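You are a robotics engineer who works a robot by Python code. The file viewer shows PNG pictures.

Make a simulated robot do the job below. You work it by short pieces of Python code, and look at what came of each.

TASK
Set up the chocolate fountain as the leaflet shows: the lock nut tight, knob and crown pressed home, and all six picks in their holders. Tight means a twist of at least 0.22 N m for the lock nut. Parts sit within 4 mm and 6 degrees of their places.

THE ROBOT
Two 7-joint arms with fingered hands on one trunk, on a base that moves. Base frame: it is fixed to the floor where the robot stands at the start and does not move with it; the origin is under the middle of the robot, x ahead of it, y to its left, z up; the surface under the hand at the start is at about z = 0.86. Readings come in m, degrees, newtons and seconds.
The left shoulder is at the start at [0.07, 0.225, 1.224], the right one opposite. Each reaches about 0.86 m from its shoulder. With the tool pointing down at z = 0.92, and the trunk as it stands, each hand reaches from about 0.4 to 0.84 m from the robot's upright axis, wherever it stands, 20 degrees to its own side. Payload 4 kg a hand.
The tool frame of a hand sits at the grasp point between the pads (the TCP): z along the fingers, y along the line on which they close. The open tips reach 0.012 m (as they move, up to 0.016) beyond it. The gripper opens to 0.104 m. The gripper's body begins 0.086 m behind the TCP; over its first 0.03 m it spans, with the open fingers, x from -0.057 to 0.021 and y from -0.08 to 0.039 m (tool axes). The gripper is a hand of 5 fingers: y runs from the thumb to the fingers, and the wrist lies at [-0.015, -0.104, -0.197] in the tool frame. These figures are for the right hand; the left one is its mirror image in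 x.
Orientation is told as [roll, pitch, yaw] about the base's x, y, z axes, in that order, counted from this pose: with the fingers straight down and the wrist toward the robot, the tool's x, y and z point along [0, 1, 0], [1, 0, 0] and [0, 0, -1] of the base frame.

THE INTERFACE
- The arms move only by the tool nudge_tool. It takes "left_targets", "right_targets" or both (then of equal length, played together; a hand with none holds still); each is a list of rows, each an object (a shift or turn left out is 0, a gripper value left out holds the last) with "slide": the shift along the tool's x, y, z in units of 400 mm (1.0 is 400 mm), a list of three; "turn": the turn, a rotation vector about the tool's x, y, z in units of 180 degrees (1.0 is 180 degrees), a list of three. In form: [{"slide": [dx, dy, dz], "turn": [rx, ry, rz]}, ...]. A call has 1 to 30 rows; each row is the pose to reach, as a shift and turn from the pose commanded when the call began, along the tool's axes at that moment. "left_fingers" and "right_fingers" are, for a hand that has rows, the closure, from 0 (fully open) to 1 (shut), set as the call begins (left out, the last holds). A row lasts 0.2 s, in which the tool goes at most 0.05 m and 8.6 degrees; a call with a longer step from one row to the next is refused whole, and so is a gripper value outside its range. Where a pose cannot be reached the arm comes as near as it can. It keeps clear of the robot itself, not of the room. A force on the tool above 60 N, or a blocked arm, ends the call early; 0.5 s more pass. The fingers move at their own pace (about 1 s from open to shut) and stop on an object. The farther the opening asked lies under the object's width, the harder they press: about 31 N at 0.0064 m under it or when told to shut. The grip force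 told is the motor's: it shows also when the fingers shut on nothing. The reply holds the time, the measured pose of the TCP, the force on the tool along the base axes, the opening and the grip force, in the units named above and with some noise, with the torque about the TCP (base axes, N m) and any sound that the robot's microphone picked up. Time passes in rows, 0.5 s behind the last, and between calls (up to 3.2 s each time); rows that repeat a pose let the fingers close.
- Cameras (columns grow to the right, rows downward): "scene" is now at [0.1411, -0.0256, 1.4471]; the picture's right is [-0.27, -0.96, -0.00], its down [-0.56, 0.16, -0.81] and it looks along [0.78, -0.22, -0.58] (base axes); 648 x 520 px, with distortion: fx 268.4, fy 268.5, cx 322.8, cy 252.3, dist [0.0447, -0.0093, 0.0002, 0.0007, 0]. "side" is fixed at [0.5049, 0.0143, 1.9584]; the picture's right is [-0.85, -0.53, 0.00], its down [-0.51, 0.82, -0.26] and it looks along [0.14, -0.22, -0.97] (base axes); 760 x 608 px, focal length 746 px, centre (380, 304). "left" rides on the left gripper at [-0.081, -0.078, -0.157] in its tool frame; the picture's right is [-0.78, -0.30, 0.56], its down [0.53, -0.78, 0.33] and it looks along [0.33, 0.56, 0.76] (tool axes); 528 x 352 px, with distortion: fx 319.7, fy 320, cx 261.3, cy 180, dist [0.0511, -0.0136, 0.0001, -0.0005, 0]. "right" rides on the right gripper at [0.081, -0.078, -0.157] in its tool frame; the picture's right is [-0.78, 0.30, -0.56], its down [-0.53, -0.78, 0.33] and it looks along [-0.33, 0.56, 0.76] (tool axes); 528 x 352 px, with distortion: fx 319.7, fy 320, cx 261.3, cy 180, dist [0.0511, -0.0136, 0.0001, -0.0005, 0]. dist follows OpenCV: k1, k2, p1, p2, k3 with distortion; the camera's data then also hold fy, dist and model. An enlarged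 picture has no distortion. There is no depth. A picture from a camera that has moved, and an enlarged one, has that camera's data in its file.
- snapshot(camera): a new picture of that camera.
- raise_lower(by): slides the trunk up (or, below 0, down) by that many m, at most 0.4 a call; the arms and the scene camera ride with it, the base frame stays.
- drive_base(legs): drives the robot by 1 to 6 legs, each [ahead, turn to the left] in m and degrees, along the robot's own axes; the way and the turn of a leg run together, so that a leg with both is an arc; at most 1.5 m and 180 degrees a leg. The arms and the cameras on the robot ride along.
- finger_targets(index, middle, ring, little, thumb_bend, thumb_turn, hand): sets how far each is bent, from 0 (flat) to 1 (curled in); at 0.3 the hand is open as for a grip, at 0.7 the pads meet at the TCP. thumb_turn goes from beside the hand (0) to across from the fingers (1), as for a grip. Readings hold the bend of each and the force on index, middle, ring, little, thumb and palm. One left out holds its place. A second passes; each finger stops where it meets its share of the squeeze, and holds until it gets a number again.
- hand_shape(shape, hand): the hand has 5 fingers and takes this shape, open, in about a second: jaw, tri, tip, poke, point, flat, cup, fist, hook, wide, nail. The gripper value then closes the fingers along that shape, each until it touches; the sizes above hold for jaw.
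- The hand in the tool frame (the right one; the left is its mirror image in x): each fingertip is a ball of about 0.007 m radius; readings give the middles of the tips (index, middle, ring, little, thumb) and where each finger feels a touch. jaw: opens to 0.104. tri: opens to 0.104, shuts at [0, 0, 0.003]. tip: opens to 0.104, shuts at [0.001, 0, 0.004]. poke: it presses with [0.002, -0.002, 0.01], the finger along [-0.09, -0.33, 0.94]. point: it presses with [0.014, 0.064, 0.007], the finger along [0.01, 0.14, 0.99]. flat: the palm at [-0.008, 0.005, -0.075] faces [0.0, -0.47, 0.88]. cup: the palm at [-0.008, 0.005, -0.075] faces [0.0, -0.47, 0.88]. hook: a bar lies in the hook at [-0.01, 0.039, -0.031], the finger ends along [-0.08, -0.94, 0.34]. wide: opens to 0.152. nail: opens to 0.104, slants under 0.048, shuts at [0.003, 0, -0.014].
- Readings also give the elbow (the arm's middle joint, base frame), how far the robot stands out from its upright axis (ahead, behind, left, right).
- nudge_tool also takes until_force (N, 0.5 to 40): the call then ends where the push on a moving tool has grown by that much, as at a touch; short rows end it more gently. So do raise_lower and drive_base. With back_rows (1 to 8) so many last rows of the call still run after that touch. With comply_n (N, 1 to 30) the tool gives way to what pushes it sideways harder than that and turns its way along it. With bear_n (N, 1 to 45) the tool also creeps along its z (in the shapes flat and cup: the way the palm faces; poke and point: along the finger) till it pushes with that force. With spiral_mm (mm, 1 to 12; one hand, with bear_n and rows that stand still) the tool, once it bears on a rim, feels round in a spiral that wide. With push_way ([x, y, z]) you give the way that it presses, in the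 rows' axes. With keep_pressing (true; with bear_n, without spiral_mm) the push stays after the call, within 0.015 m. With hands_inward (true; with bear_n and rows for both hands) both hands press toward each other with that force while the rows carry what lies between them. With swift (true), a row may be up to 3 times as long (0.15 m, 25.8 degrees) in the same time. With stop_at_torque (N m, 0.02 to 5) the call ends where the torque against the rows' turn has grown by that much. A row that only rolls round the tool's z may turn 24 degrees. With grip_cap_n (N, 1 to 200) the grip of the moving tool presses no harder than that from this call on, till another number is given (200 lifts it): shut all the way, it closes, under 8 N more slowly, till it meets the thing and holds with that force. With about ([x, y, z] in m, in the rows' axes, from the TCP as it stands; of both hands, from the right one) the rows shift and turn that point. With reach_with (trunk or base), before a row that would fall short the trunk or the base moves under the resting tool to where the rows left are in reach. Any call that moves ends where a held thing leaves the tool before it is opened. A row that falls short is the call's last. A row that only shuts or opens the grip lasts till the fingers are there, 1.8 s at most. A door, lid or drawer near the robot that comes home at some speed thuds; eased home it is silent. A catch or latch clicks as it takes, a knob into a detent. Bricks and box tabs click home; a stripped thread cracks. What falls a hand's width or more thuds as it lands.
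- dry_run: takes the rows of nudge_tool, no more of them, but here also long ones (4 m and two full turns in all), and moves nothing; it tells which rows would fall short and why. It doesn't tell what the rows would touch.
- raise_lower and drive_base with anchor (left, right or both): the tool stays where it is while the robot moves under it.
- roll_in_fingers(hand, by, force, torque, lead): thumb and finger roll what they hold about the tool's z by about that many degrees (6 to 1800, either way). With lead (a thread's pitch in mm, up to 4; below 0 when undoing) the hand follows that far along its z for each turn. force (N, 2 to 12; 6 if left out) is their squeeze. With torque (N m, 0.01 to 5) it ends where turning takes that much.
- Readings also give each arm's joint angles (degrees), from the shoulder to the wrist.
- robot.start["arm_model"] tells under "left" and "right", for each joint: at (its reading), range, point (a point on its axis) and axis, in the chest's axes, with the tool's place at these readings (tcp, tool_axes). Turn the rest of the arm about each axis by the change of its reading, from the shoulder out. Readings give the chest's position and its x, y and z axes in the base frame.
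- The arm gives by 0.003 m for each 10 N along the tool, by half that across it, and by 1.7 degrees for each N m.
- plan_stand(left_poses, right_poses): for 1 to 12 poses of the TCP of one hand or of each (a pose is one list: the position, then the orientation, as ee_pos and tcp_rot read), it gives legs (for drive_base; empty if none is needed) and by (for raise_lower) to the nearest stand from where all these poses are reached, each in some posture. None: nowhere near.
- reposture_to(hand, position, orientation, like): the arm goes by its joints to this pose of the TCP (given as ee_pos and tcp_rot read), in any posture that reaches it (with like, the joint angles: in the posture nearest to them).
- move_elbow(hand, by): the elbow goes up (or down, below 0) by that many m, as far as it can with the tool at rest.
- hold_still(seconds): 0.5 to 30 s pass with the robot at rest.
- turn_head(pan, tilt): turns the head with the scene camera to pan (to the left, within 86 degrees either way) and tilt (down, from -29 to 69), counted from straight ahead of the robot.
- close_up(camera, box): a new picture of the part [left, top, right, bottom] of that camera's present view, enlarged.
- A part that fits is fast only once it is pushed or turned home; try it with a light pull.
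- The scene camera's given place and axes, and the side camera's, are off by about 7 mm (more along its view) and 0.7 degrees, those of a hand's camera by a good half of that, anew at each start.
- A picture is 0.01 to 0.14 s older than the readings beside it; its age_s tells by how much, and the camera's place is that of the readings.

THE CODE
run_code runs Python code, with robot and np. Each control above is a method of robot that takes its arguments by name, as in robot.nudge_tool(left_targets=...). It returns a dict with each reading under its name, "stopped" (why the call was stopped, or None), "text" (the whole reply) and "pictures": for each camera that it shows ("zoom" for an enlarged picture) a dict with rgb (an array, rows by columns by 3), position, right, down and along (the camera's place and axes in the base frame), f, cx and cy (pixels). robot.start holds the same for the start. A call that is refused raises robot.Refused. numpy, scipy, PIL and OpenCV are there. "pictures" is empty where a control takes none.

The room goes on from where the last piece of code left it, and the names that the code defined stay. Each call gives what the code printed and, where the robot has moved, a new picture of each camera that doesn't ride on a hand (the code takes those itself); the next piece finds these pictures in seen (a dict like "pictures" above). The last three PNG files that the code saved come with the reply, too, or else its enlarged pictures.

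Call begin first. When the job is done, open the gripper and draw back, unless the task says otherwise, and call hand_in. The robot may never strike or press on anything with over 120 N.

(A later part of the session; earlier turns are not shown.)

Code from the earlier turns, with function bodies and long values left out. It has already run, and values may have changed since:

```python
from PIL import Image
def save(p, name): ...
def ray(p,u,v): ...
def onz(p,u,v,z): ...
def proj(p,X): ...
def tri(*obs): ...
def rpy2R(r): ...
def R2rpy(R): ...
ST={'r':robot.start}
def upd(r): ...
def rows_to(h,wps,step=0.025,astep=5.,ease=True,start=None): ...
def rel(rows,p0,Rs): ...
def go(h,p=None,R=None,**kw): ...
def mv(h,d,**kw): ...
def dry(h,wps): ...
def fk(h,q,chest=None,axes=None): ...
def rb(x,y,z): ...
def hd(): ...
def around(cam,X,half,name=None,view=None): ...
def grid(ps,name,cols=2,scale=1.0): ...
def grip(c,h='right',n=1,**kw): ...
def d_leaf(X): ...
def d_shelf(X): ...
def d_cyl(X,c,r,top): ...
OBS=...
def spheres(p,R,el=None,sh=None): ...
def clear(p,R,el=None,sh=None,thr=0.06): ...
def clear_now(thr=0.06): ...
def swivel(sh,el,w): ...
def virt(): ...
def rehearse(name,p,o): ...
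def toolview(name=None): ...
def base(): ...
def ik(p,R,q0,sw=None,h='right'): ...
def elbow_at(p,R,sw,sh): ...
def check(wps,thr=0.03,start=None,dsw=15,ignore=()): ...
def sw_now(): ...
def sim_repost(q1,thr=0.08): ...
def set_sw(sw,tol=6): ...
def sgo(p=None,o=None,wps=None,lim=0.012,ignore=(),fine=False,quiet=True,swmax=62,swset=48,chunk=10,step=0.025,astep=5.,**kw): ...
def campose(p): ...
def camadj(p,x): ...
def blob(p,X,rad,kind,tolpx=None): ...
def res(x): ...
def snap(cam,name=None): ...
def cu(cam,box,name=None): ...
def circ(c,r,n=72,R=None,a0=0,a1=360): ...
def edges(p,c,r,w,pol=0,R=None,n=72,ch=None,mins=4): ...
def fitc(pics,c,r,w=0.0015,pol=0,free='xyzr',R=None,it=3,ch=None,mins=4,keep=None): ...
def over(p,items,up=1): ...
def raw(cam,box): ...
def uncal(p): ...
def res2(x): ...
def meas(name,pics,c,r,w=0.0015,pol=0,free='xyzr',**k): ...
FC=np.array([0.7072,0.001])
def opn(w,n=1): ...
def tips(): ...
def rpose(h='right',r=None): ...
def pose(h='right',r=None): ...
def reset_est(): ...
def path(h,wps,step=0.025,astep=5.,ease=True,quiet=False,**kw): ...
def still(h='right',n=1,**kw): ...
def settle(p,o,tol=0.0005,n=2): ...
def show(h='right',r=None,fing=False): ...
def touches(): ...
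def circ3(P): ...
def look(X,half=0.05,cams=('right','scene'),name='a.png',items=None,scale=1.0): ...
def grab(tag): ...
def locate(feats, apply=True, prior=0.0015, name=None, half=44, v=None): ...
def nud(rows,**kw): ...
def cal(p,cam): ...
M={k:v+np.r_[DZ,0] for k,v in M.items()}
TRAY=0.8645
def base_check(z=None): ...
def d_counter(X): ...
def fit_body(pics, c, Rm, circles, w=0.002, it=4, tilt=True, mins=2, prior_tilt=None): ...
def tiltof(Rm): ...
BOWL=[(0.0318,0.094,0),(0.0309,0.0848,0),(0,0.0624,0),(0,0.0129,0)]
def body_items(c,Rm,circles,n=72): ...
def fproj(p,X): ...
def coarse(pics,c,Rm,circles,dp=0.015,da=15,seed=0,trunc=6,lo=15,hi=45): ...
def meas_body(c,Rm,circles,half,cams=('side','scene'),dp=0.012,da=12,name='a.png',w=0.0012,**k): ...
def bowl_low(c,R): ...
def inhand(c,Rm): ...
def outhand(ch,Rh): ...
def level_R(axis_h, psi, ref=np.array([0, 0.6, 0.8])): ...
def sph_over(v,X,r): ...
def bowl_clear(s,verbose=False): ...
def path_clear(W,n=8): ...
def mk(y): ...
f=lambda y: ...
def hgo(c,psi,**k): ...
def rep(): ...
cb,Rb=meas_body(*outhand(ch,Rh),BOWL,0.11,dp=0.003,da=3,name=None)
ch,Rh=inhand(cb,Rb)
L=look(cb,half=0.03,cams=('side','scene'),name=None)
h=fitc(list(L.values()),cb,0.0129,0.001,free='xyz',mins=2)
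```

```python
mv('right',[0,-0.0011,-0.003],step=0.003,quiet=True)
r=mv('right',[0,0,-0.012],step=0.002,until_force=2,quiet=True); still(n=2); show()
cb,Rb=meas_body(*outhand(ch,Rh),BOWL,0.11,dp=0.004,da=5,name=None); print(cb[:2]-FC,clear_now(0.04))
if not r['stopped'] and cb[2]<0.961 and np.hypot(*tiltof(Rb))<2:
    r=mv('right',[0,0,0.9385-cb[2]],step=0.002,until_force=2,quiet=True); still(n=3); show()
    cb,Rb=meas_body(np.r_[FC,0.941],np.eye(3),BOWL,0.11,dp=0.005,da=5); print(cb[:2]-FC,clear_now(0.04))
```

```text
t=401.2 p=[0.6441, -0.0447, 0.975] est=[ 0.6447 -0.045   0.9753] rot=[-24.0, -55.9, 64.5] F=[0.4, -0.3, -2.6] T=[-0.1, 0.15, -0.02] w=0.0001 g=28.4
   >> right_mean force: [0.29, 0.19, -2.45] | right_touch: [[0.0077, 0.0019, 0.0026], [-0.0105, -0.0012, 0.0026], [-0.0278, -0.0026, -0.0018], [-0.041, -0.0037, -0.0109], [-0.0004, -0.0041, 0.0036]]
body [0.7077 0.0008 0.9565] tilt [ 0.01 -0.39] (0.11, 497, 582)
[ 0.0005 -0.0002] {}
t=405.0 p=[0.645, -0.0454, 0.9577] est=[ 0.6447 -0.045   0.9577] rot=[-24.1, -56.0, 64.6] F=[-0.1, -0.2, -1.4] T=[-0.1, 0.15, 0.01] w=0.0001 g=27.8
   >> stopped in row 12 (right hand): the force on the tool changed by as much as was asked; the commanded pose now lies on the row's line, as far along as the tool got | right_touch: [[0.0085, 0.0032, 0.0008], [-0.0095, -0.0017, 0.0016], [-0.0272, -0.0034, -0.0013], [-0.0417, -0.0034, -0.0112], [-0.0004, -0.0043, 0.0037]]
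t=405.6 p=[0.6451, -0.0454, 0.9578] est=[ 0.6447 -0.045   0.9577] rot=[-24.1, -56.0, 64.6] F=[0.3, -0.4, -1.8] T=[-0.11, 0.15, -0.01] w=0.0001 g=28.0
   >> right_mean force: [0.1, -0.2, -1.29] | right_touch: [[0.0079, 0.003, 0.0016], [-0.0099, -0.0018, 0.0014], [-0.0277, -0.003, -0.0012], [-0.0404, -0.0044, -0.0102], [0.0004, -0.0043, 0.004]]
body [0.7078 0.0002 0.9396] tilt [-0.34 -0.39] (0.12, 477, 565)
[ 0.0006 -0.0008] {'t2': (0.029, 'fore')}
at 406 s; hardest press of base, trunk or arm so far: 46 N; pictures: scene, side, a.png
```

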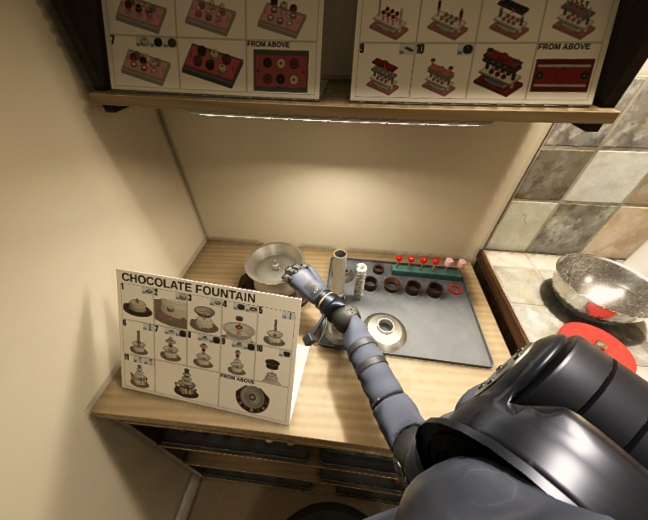

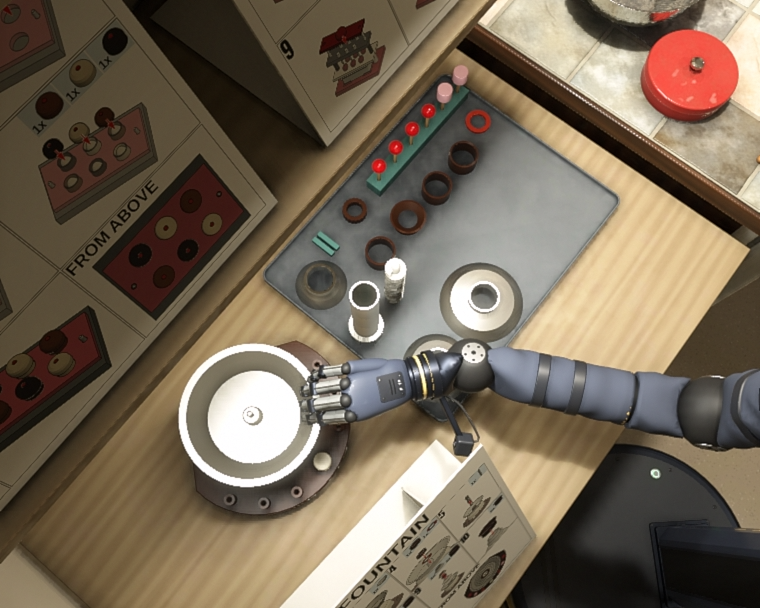

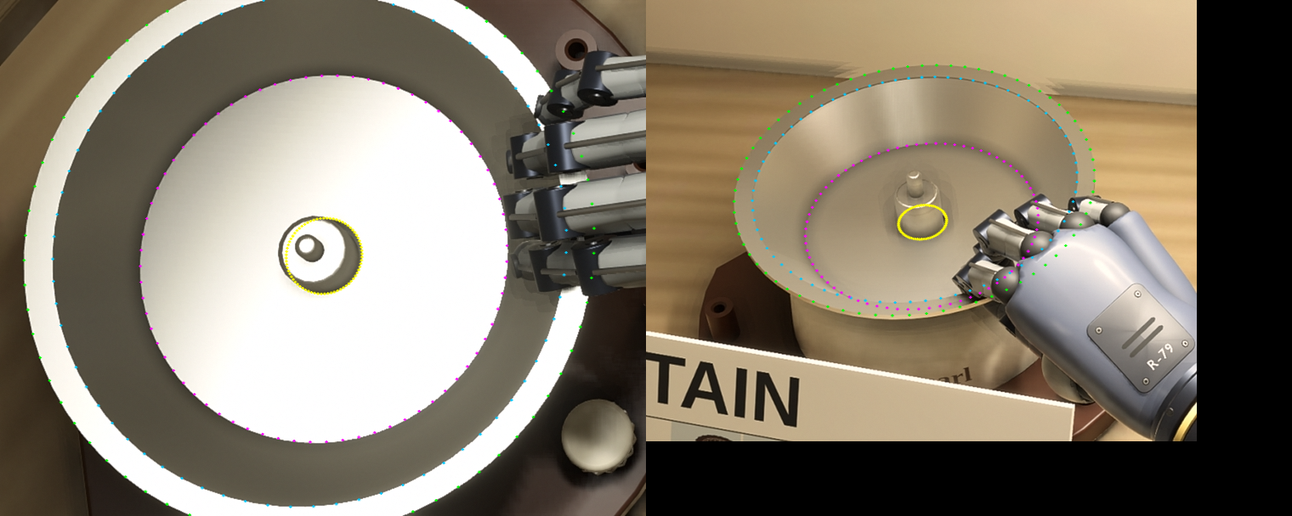

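```python
opn(0.012,n=2); opn(0.038,n=2); show(fing=True)
p,R=pose(); r=go('right',p-R[:,2]*0.045+R[:,1]*0.004,None,step=0.005,until_force=2); print(clear_now(0.05))
p,R=pose(); OBS['bowlF']=(FC,0.094,0.971)
sgo(p+[0.0,-0.03,0.05],R,ignore=('housing','bowlF'),swmax=60); rep()
sgo(wps=[([0.58,-0.20,1.13],[-10,-35,50]),([0.62,-0.40,1.10],[0,-10,15]),([0.66,-0.55,1.02],[0,0,0])],swmax=58); rep()
cb,Rb=meas_body(np.r_[FC,0.939],np.eye(3),BOWL,0.12,dp=0.003,da=3); base_check();
```

```text
t=408.0 p=[0.6452, -0.0455, 0.9577] est=[ 0.6447 -0.045   0.9577] rot=[-24.1, -56.0, 64.1] F=[-0.5, 1.1, 0.4] T=[0.01, -0.02, 0.01] w=0.0385 g=0.0
   ff [0.0, 0.1, 0.0, 0.1, 0.1, 0.0] tips [[0.0061, 0.0259, 0.0046], [-0.0112, 0.0262, 0.0049], [-0.0272, 0.026, -0.0008], [-0.042, 0.0283, -0.0118], [0.0002, -0.0273, 0.003]]
   >> right_mean force: [-0.04, 0.11, 0.05]
t=410.7 p=[0.6131, -0.0664, 0.9837] est=[ 0.6141 -0.0658  0.984 ] rot=[-24.1, -56.0, 64.1] F=[0.3, -0.4, 0.1] T=[-0.01, -0.01, 0.03] w=0.0386 g=0.0
{'leaf': (0.039, 'camera')}
31 [-8.7, 21.3, 5.6, 103.7, 107.8, -10.1, -98.1] [0.203, -0.4291, 1.0366] [0.1, 0.0, 0.0, 0.0, 0.1, 0.0] [-0.2, 1.0, -1.1] {'leaf': (0.046, 'camera'), 'tube': (0.042, 'littlef')}
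30 [-6.6, 40.7, 53.1, 87.9, 37.4, -78.2, -8.2] [0.2724, -0.5081, 1.1037] [0.0, 0.1, 0.0, 0.0, 0.0, 0.0] [-0.5, -0.4, -0.4] {}
body [0.7081 0.0001 0.9392] tilt [-0.06 -0.  ] (0.11, 542, 612)
{'R3': [-0.1, -0.0, 72], 'R2': [-0.1, 0.0, 72], 'R1': [-0.1, 0.0, 72], 'L1': [-0.1, 0.0, 72], 'L2': [-0.0, -0.0, 72], 'L3': [-0.1, -0.0, 72]}
at 421 s; hardest press of base, trunk or arm so far: 46 N; pictures: scene, side, a.png
```

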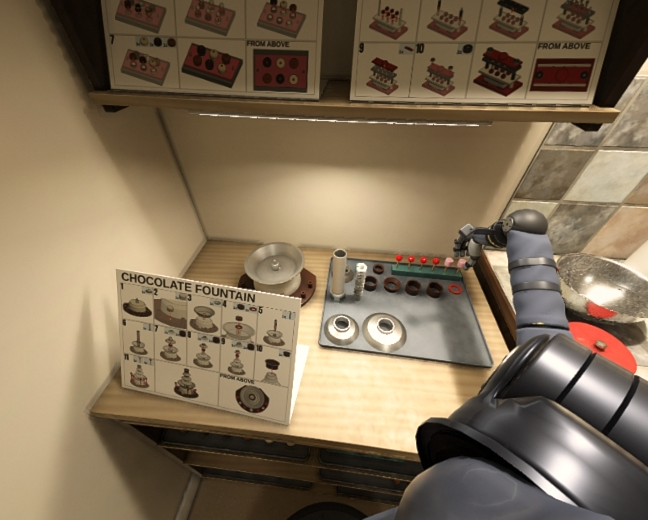

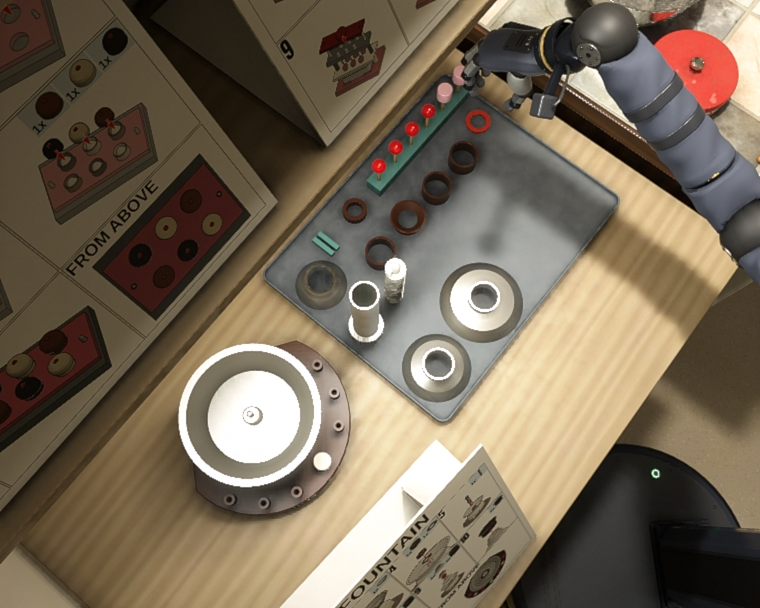

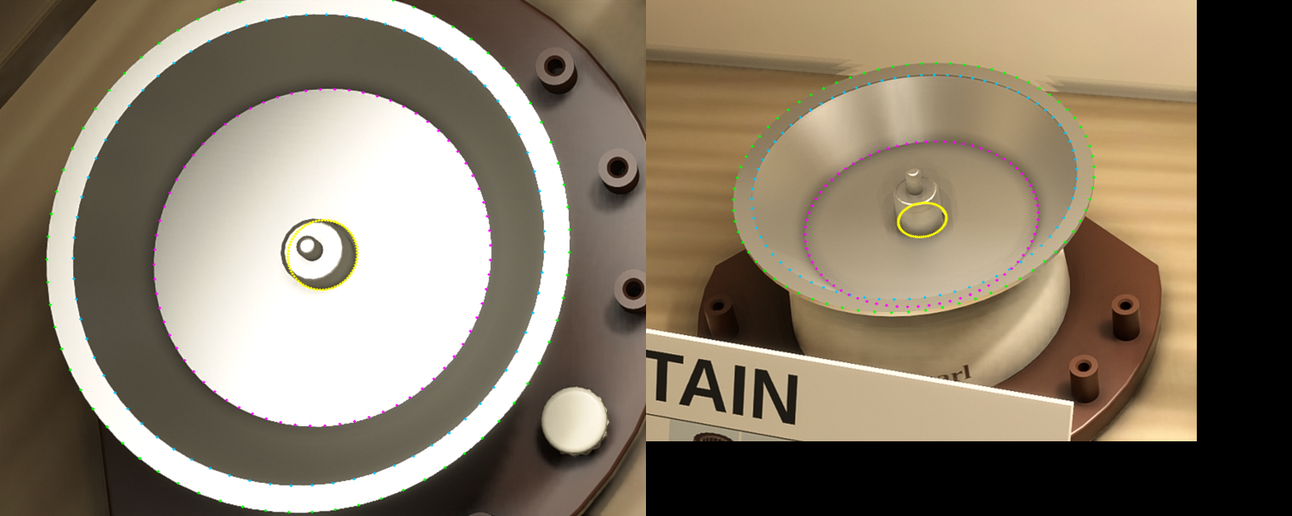

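```python
zw=cu('side',[430,70,530,160]); WS=M['washer'][:3]
print(fitc([zw],WS,0.019,0.002,free='xyr'))
pts_=[]
for a in range(0,360,30):
    for rr_ in (0.03,0.05): pts_.append(np.r_[WS[:2]+rr_*np.array([np.cos(np.radians(a)),np.sin(np.radians(a))]),0.868])
Image.fromarray(over(zw,[np.array(pts_),np.r_[WS[:2]+[0.05,0],0.868],np.r_[WS[:2]+[0,0.05],0.868]])).save('a.png')
upd(robot.hand_shape(shape='nail',hand='right')); opn(0.045); show(fing=True)
v=snap('right','b.png')
```

```text
(array([ 0.6809, -0.589 ,  0.8689,  0.0202]), 0.01, 72)
t=423.3 p=[0.6603, -0.5518, 1.0209] est=[ 0.6601 -0.5504  1.0202] rot=[0.0, 0.0, -0.2] F=[-0.5, 0.8, -0.2] T=[-0.02, 0.03, 0.0] w=0.0418 g=0.1
   ff [0.1, 0.0, 0.0, 0.0, 0.0, 0.1] tips [[0.0007, 0.0275, -0.014], [-0.0084, -0.0038, -0.0476], [0.001, -0.0287, -0.0138]]
   >> right_mean force: [0.08, 0.0, 0.1]
at 423 s; hardest press of base, trunk or arm so far: 46 N; pictures: scene, side, a.png, b.png
```

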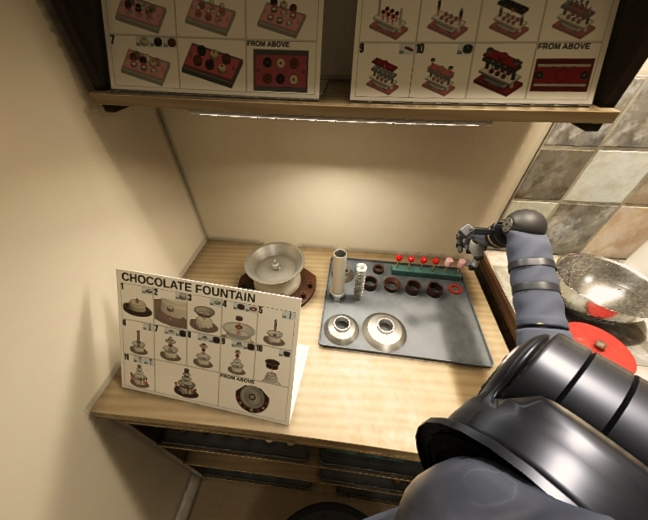

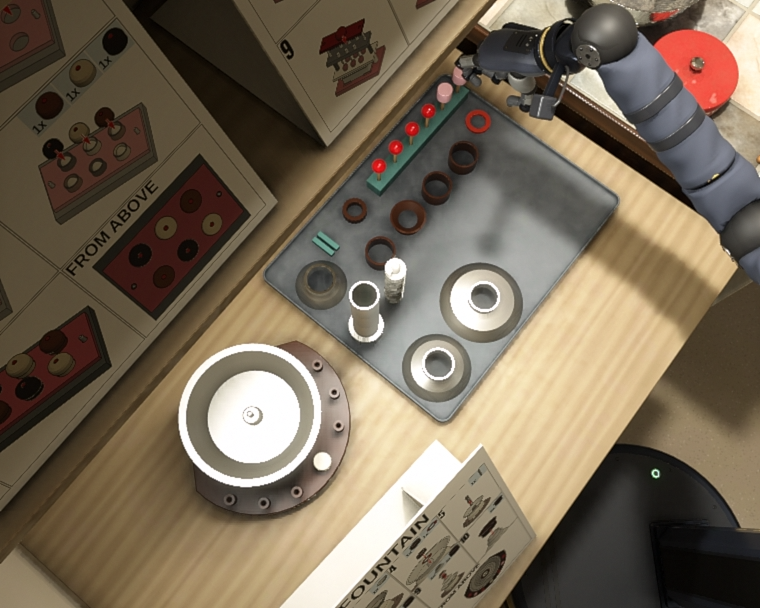

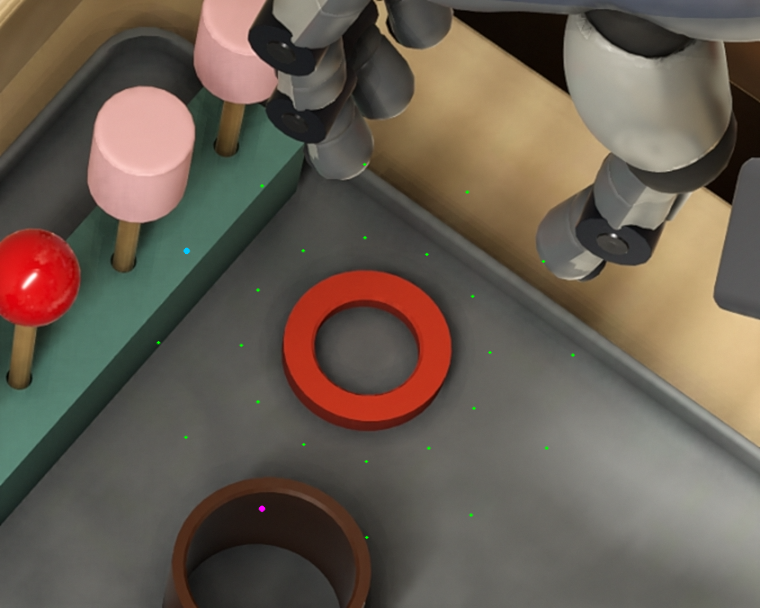

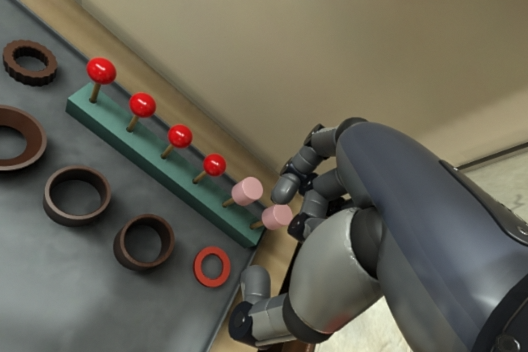

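```python
OBS['p5']=([0.7392,-0.5677],0.0108,0.945); OBS['p6']=([0.7341,-0.6065],0.0108,0.945); OBS['sp3']=([0.668,-0.513],0.024,0.895)
upd(robot.hand_shape(shape='poke',hand='right')); grip(1.0)
oW=[0,-20,0]; R=rpy2R(oW); tipoff=np.array([0.004,-0.0005,0.0115]); WS=np.array([0.6809,-0.589,0.8689])
t=np.r_[WS[:2]+[-0.002,0],TRAY]-R@tipoff; print(t)
sgo(t+[-0.01,0,0.07],oW); sgo(t+[0,0,0.014],oW,lim=0.005,step=0.012); show(fing=True); print(clear_now(0.03))
L=look(WS,half=0.05,cams=('right','scene'),items=[circ(WS,0.0128),pose()[0]+R@tipoff,np.r_[(pose()[0]+R@tipoff)[:2],TRAY]])
```

```text
[ 0.6754 -0.593   0.8755]
t=428.7 p=[0.675, -0.5935, 0.8908] est=[ 0.6754 -0.5931  0.8897] rot=[0.2, -19.9, -0.1] F=[-0.1, 0.0, -0.7] T=[0.02, 0.01, 0.03] w=0.0001 g=0.0
   ff [0.0, 0.0, 0.1, 0.0, 0.0, 0.0] tips [[0.0022, 0.0008, 0.0034], [-0.0085, -0.0045, -0.0467], [0.0061, -0.0029, -0.0405]]
{}
at 429 s; hardest press of base, trunk or arm so far: 46 N; pictures: scene, side, a.png
```

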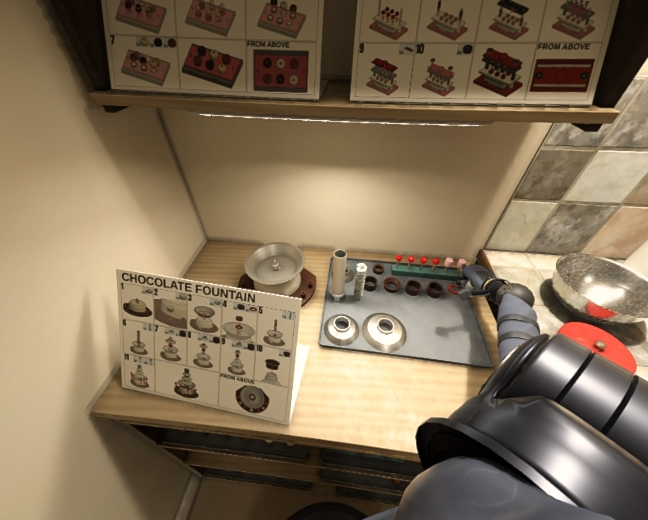

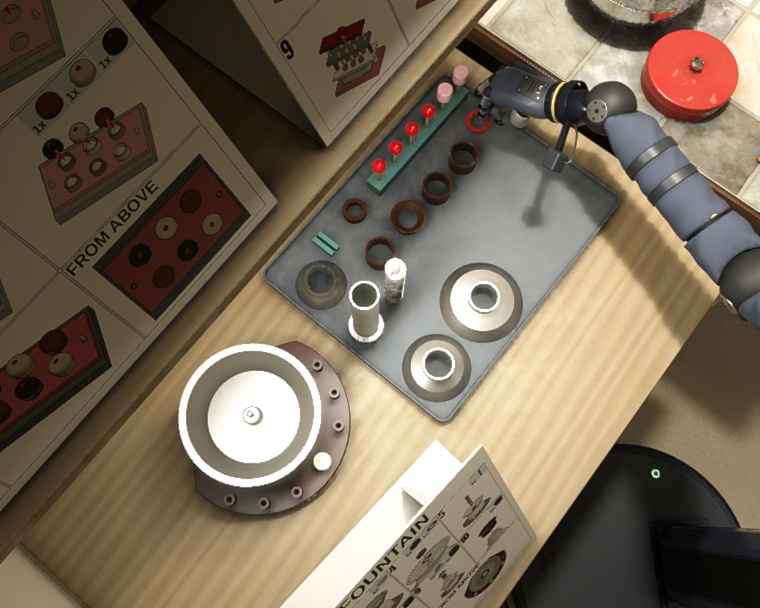

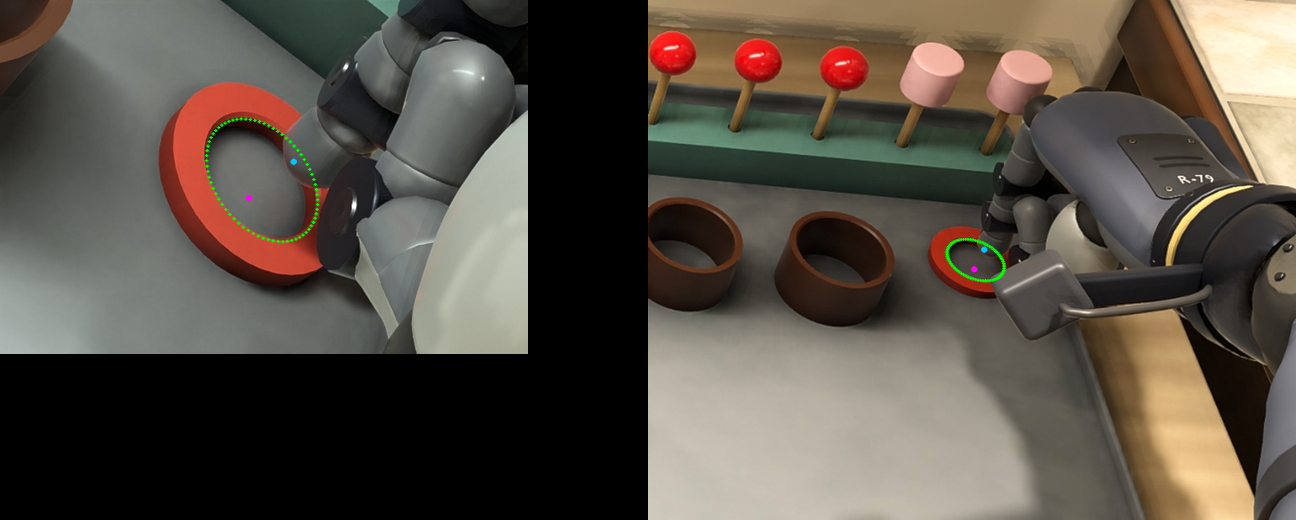

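```python
r=go('right',t-[0,0,0.004],oW,step=0.002,until_force=2); show(fing=True)
mv('right',[0,0,0.0013],quiet=True); z0=pose()[0][2]
r=go('right',[0.62,-0.578,z0],oW,step=0.005,until_force=3); show(fing=True)
if not r['stopped']:
    r=go('right',[0.565,-0.505,z0],oW,step=0.005,until_force=3); show(fing=True)
mv('right',[0.002,-0.002,0.04],step=0.01); rep()
L=look([0.575,-0.505,0.869],half=0.06,cams=('right','side'))
```

```text
t=431.2 p=[0.6748, -0.5937, 0.8729] est=[ 0.6753 -0.5931  0.8717] rot=[0.2, -20.0, 0.0] F=[-0.8, 0.0, 1.2] T=[0.01, -0.04, -0.01] w=0.0001 g=0.0
   >> right_touch: [[0.0046, 0.0019, 0.0096], -, -, -, -]
t=431.2 p=[0.6748, -0.5937, 0.8729] est=[ 0.6753 -0.5931  0.8717] rot=[0.2, -20.0, 0.0] F=[-0.8, 0.0, 1.2] T=[0.01, -0.04, -0.01] w=0.0001 g=0.0
   ff [1.9, 0.0, 0.0, 0.1, 0.0, 0.1] tips [[0.002, 0.0005, 0.0026], [-0.0085, -0.0045, -0.0467], [0.0061, -0.0029, -0.0405]]
   >> right_touch: [[0.0046, 0.0019, 0.0096], -, -, -, -]
t=435.1 p=[0.6198, -0.5772, 0.874] est=[ 0.62   -0.5779  0.8731] rot=[-0.3, -20.0, 0.2] F=[-0.7, 0.2, 2.7] T=[0.02, -0.05, -0.02] w=0.0001 g=0.1
   >> right_touch: [[0.0052, 0.0013, 0.0106], -, -, -, -]
t=435.1 p=[0.6198, -0.5772, 0.874] est=[ 0.62   -0.5779  0.8731] rot=[-0.3, -20.0, 0.2] F=[-0.7, 0.2, 2.7] T=[0.02, -0.05, -0.02] w=0.0001 g=0.1
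   ff [2.1, 0.0, 0.0, 0.0, 0.0, 0.1] tips [[0.0031, -0.0014, 0.0022], [-0.0085, -0.0045, -0.0467], [0.0061, -0.0029, -0.0405]]
   >> right_touch: [[0.0052, 0.0013, 0.0106], -, -, -, -]
t=438.9 p=[0.5834, -0.5306, 0.8727] est=[ 0.584  -0.5302  0.873 ] rot=[-0.2, -20.0, 0.2] F=[0.4, 1.2, 2.2] T=[0.02, 0.01, 0.0] w=0.0001 g=0.0
   >> stopped in row 17 (right hand): the force on the tool changed by as much as was asked; the commanded pose now lies on the row's line, as far along as the tool got | right_touch: [[0.0075, -0.0081, 0.0072], -, -, -, -]
t=438.9 p=[0.5834, -0.5306, 0.8727] est=[ 0.584  -0.5302  0.873 ] rot=[-0.2, -20.0, 0.2] F=[0.4, 1.2, 2.2] T=[0.02, 0.01, 0.0] w=0.0001 g=0.0
   ff [2.3, 0.0, 0.0, 0.0, 0.0, 0.0] tips [[0.0043, -0.009, -0.0017], [-0.0085, -0.0045, -0.0467], [0.0061, -0.0029, -0.0405]]
   >> stopped in row 17 (right hand): the force on the tool changed by as much as was asked; the commanded pose now lies on the row's line, as far along as the tool got | right_touch: [[0.0075, -0.0081, 0.0072], -, -, -, -]
t=440.6 p=[0.5855, -0.5324, 0.9127] est=[ 0.5859 -0.5322  0.9129] rot=[-0.3, -20.0, 0.2] F=[-0.7, 0.0, -0.5] T=[0.0, -0.01, 0.03] w=0.0001 g=0.2
25 [-16.2, 11.0, 61.0, 97.8, 44.6, -46.5, -30.2] [0.1318, -0.4238, 1.034] [0.0, 0.1, 0.1, 0.0, 0.0, 0.0] [-0.7, 0.0, -0.5] {}
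at 441 s; hardest press of base, trunk or arm so far: 46 N; pictures: scene, side, a.png
```

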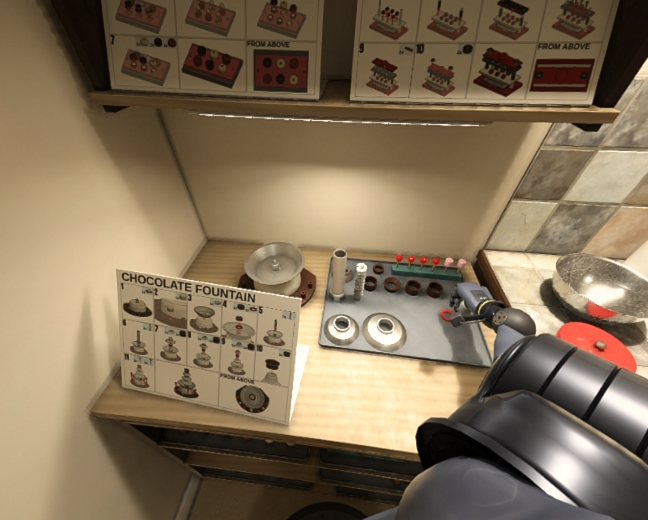

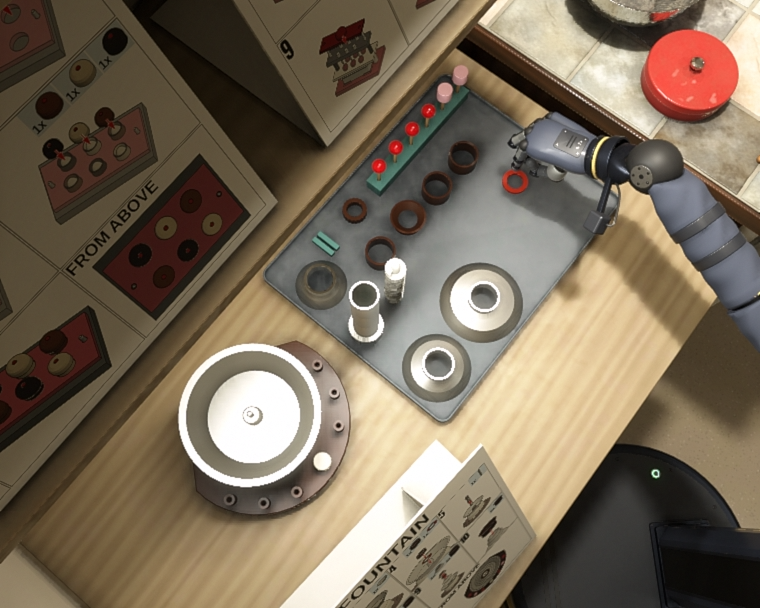

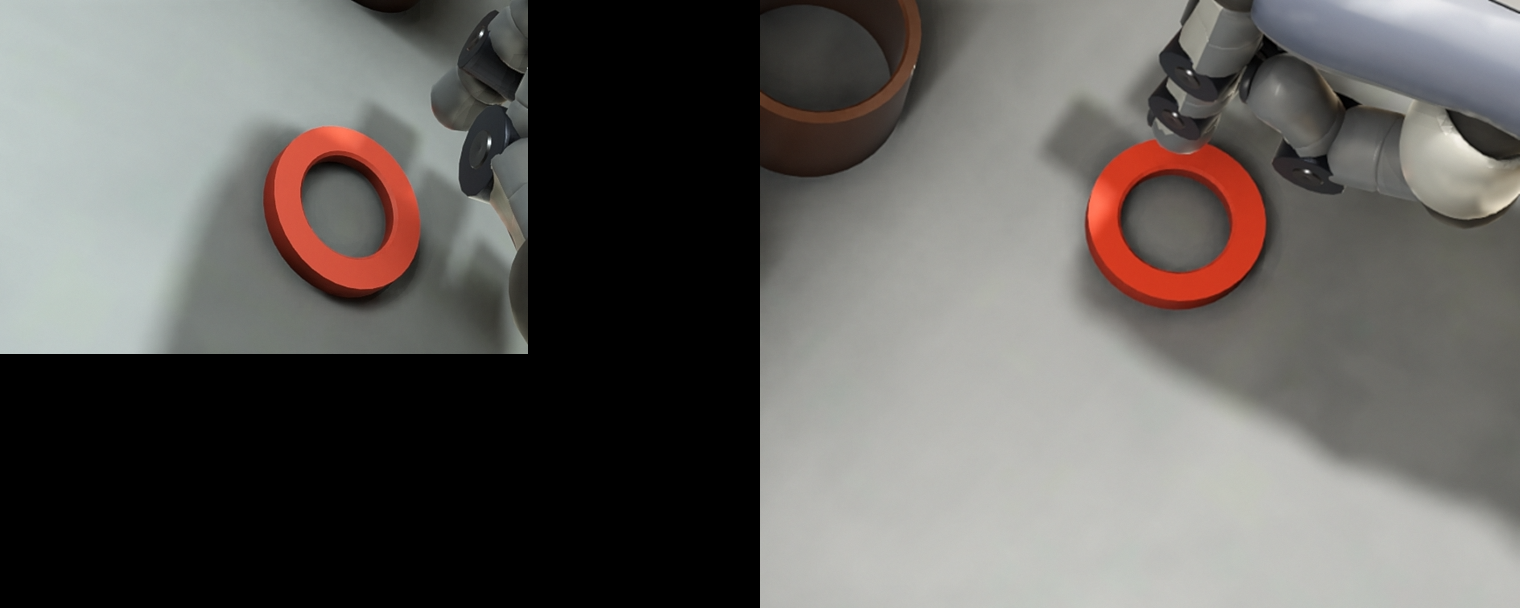

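```python
WASH=[(0,0.0202,0),(0,0.0128,0)]
def red_pic(p):
    im=p['rgb'].astype(np.float32); g=np.clip((im[...,0]-np.maximum(im[...,1],im[...,2]))/(im.sum(2)+30)*900,0,255); q=dict(p); q['rgb']=np.repeat(g[...,None],3,2); return q
cw,_=meas_body([0.585,-0.522,0.869],np.eye(3),WASH,0.04,cams=('side','scene'),dp=0.012,da=0,tilt=False,name=None)
sgo([cw[0],cw[1],0.93],[0,0,45]); upd(robot.hand_shape(shape='nail',hand='right')); opn(0.047); show(fing=True)
oN=[0,0,45]; R=rpy2R(oN); T=np.array(ST['r']['right_fingertips']); mid=(T[0]+T[4])/2; print(mid)
t=np.r_[cw[:2],0]-R@np.array([mid[0],mid[1],0]); 
go('right',[t[0],t[1],0.872],oN,step=0.012); print(clear_now(0.03))
L=look(cw,half=0.07,cams=('right','scene'),items=[circ(cw,0.0202),tips()[0],tips()[4]])
```

```text
body [ 0.5781 -0.5278  0.8689] tilt [-0.   -0.01] (0.15, 229, 297)
t=446.9 p=[0.579, -0.5283, 0.929] est=[ 0.5784 -0.5279  0.9298] rot=[-0.1, 0.0, 44.8] F=[-0.5, -0.3, 0.5] T=[0.02, 0.01, -0.01] w=0.0475 g=0.0
   ff [0.1, 0.0, 0.0, 0.1, 0.0, 0.1] tips [[0.0008, 0.0283, -0.0136], [-0.0095, -0.0031, -0.0469], [0.0007, -0.031, -0.0121]]
   >> right_mean force: [-0.04, -0.36, 0.01]
[ 0.0008 -0.0014 -0.0129]
t=448.7 p=[0.5801, -0.5273, 0.8711] est=[ 0.5797 -0.5273  0.8719] rot=[0.0, 0.0, 44.8] F=[0.3, -0.1, 0.6] T=[-0.04, -0.02, 0.0] w=0.0475 g=0.0
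{'sp3': (0.027, 'ringf')}
at 449 s; hardest press of base, trunk or arm so far: 46 N; pictures: scene, side, a.png
```

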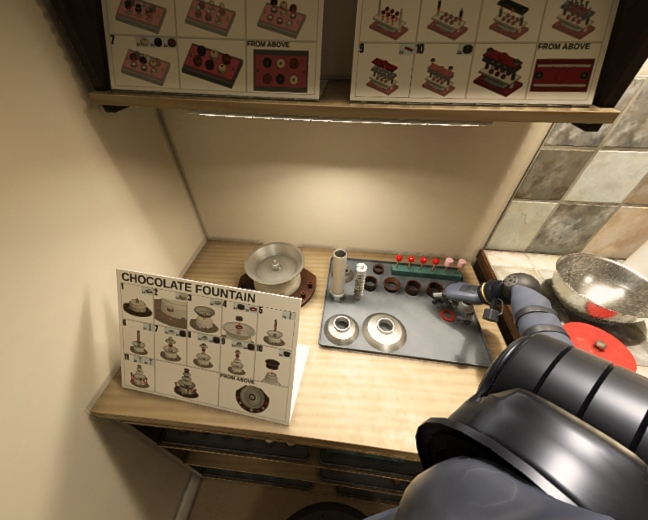

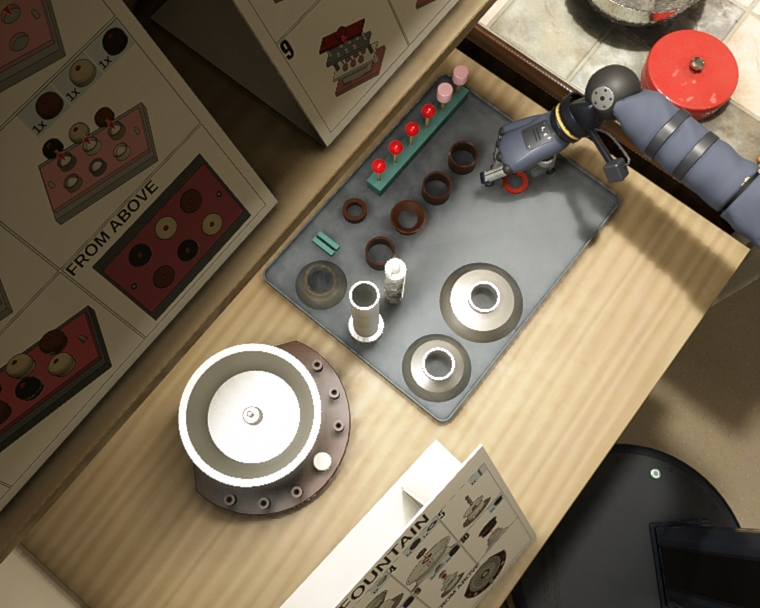

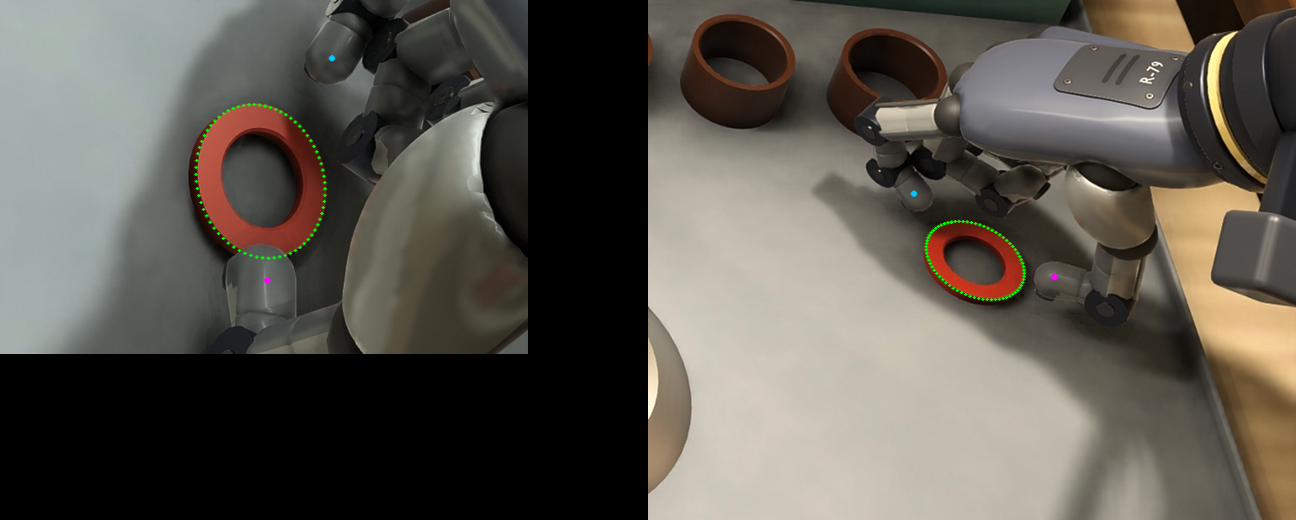

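```python
r=go('right',[t[0],t[1],0.852],oN,step=0.002,until_force=2.5); show(fing=True); p,R=pose(); print([p+R@x_ for x_ in touches()])
L=look(cw,half=0.05,cams=('right','scene'),items=[circ(cw,0.0202)])
```

```text
t=451.4 p=[0.5797, -0.5275, 0.8587] est=[ 0.5796 -0.5274  0.8587] rot=[-0.1, 0.0, 44.8] F=[1.0, -0.7, 0.1] T=[-0.01, 0.04, 0.03] w=0.0475 g=0.0
   >> stopped in row 11 (right hand): the force on the tool changed by as much as was asked; the commanded pose now lies on the row's line, as far along as the tool got | right_touch: [-, -, -, -, [-0.0023, -0.0259, -0.0059]]
t=451.4 p=[0.5797, -0.5275, 0.8587] est=[ 0.5796 -0.5274  0.8587] rot=[-0.1, 0.0, 44.8] F=[1.0, -0.7, 0.1] T=[-0.01, 0.04, 0.03] w=0.0475 g=0.0
   ff [0.1, 0.0, 0.0, 0.0, 0.6, 0.0] tips [[0.0014, 0.0318, -0.0134], [-0.0092, -0.0044, -0.0471], [0.0002, -0.0307, -0.0139]]
   >> stopped in row 11 (right hand): the force on the tool changed by as much as was asked; the commanded pose now lies on the row's line, as far along as the tool got | right_touch: [-, -, -, -, [-0.0023, -0.0259, -0.0059]]
[array([ 0.5629, -0.5473,  0.8646])]
at 451 s; hardest press of base, trunk or arm so far: 46 N; pictures: scene, side, a.png
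```

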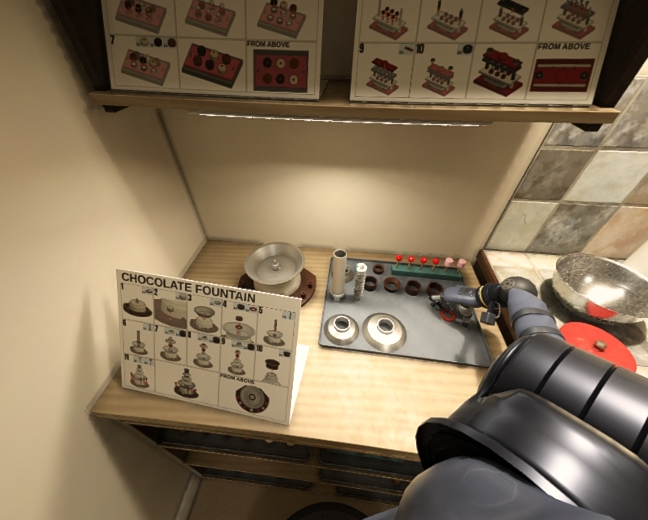

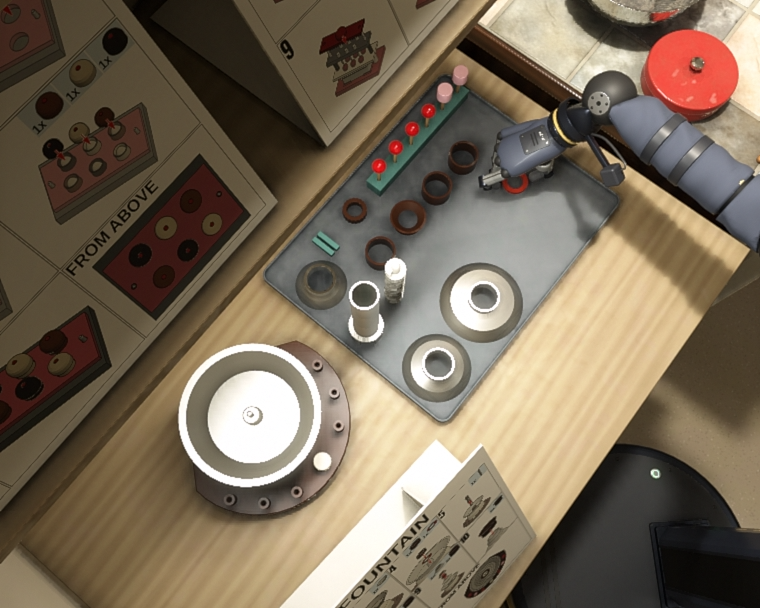

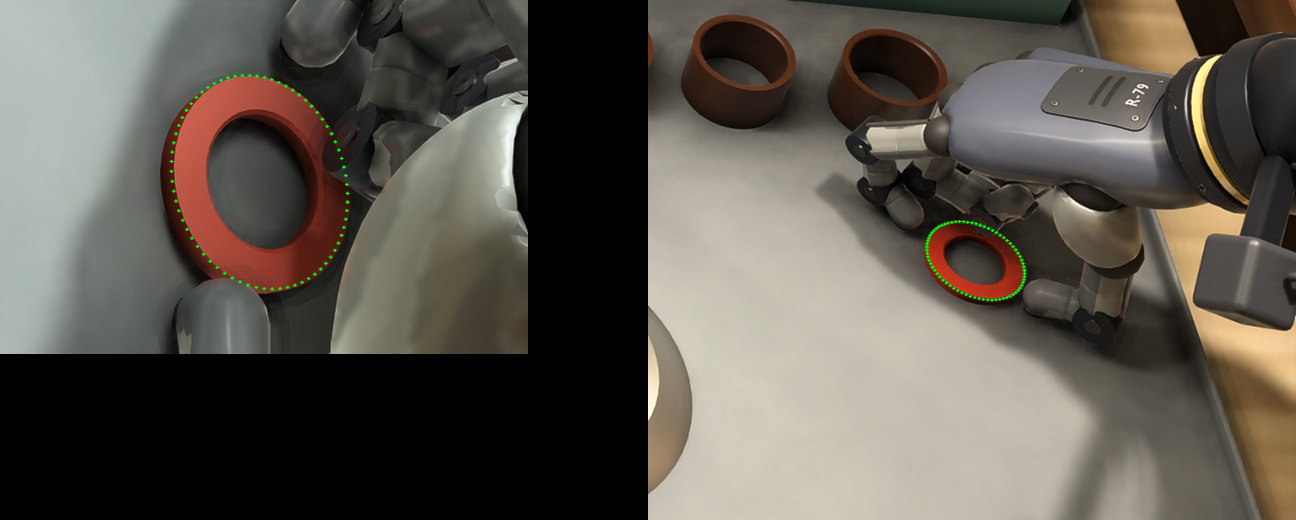

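```python
r=still(n=3,bear_n=3); show(fing=True)
r=still(n=6,right_fingers=1.0,grip_cap_n=5,bear_n=3); show(fing=True)
r=mv('right',[0,0,0.024],step=0.008,ease=False); show(fing=True)
p,R=pose(); L=look(p+R@[0,0,-0.008],half=0.05,cams=('right','scene'))
```

```text
t=452.2 p=[0.5795, -0.5275, 0.8585] est=[ 0.5795 -0.5275  0.8585] rot=[-0.1, 0.0, 44.8] F=[-0.5, -0.3, 4.8] T=[-0.06, 0.05, 0.02] w=0.0472 g=0.1
   ff [0.2, 0.0, 0.1, 0.1, 3.9, 0.0] tips [[0.0014, 0.0318, -0.0134], [-0.0092, -0.0044, -0.0471], [0.0013, -0.031, -0.0144]]
   >> right_mean force: [-0.14, 0.21, 2.55] | right_touch: [-, -, -, -, [-0.0023, -0.0265, -0.0054]]
t=453.9 p=[0.5794, -0.5276, 0.8573] est=[ 0.5794 -0.5276  0.8573] rot=[-0.1, -0.1, 44.8] F=[-0.2, 0.1, 2.6] T=[0.02, 0.0, 0.02] w=0.0359 g=5.0
   ff [5.3, 0.0, 0.0, 0.0, 4.7, 0.0] tips [[0.0016, 0.0256, -0.0148], [-0.0099, -0.0037, -0.0552], [0.0007, -0.0257, -0.0152]]
   >> right_mean force: [0.17, 0.21, 2.46] | right_touch: [[0.0003, 0.0204, -0.0093], -, -, -, [-0.0013, -0.0202, -0.0095]]
t=455.1 p=[0.5796, -0.528, 0.8803] est=[ 0.5795 -0.5278  0.8808] rot=[-0.1, -0.1, 44.8] F=[-0.9, -0.1, -0.9] T=[0.02, 0.02, -0.01] w=0.0351 g=5.0
   >> right_touch: [[-0.0008, 0.0203, -0.0089], -, -, -, [-0.001, -0.0202, -0.0084]]
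t=455.1 p=[0.5796, -0.528, 0.8803] est=[ 0.5795 -0.5278  0.8808] rot=[-0.1, -0.1, 44.8] F=[-0.9, -0.1, -0.9] T=[0.02, 0.02, -0.01] w=0.0351 g=5.0
   ff [4.1, 0.0, 0.0, 0.1, 4.1, 0.0] tips [[0.0015, 0.024, -0.0137], [-0.0098, -0.0025, -0.0577], [0.0007, -0.0257, -0.0152]]
   >> right_touch: [[-0.0008, 0.0203, -0.0089], -, -, -, [-0.001, -0.0202, -0.0084]]
at 455 s; hardest press of base, trunk or arm so far: 46 N; pictures: scene, side, a.png
```

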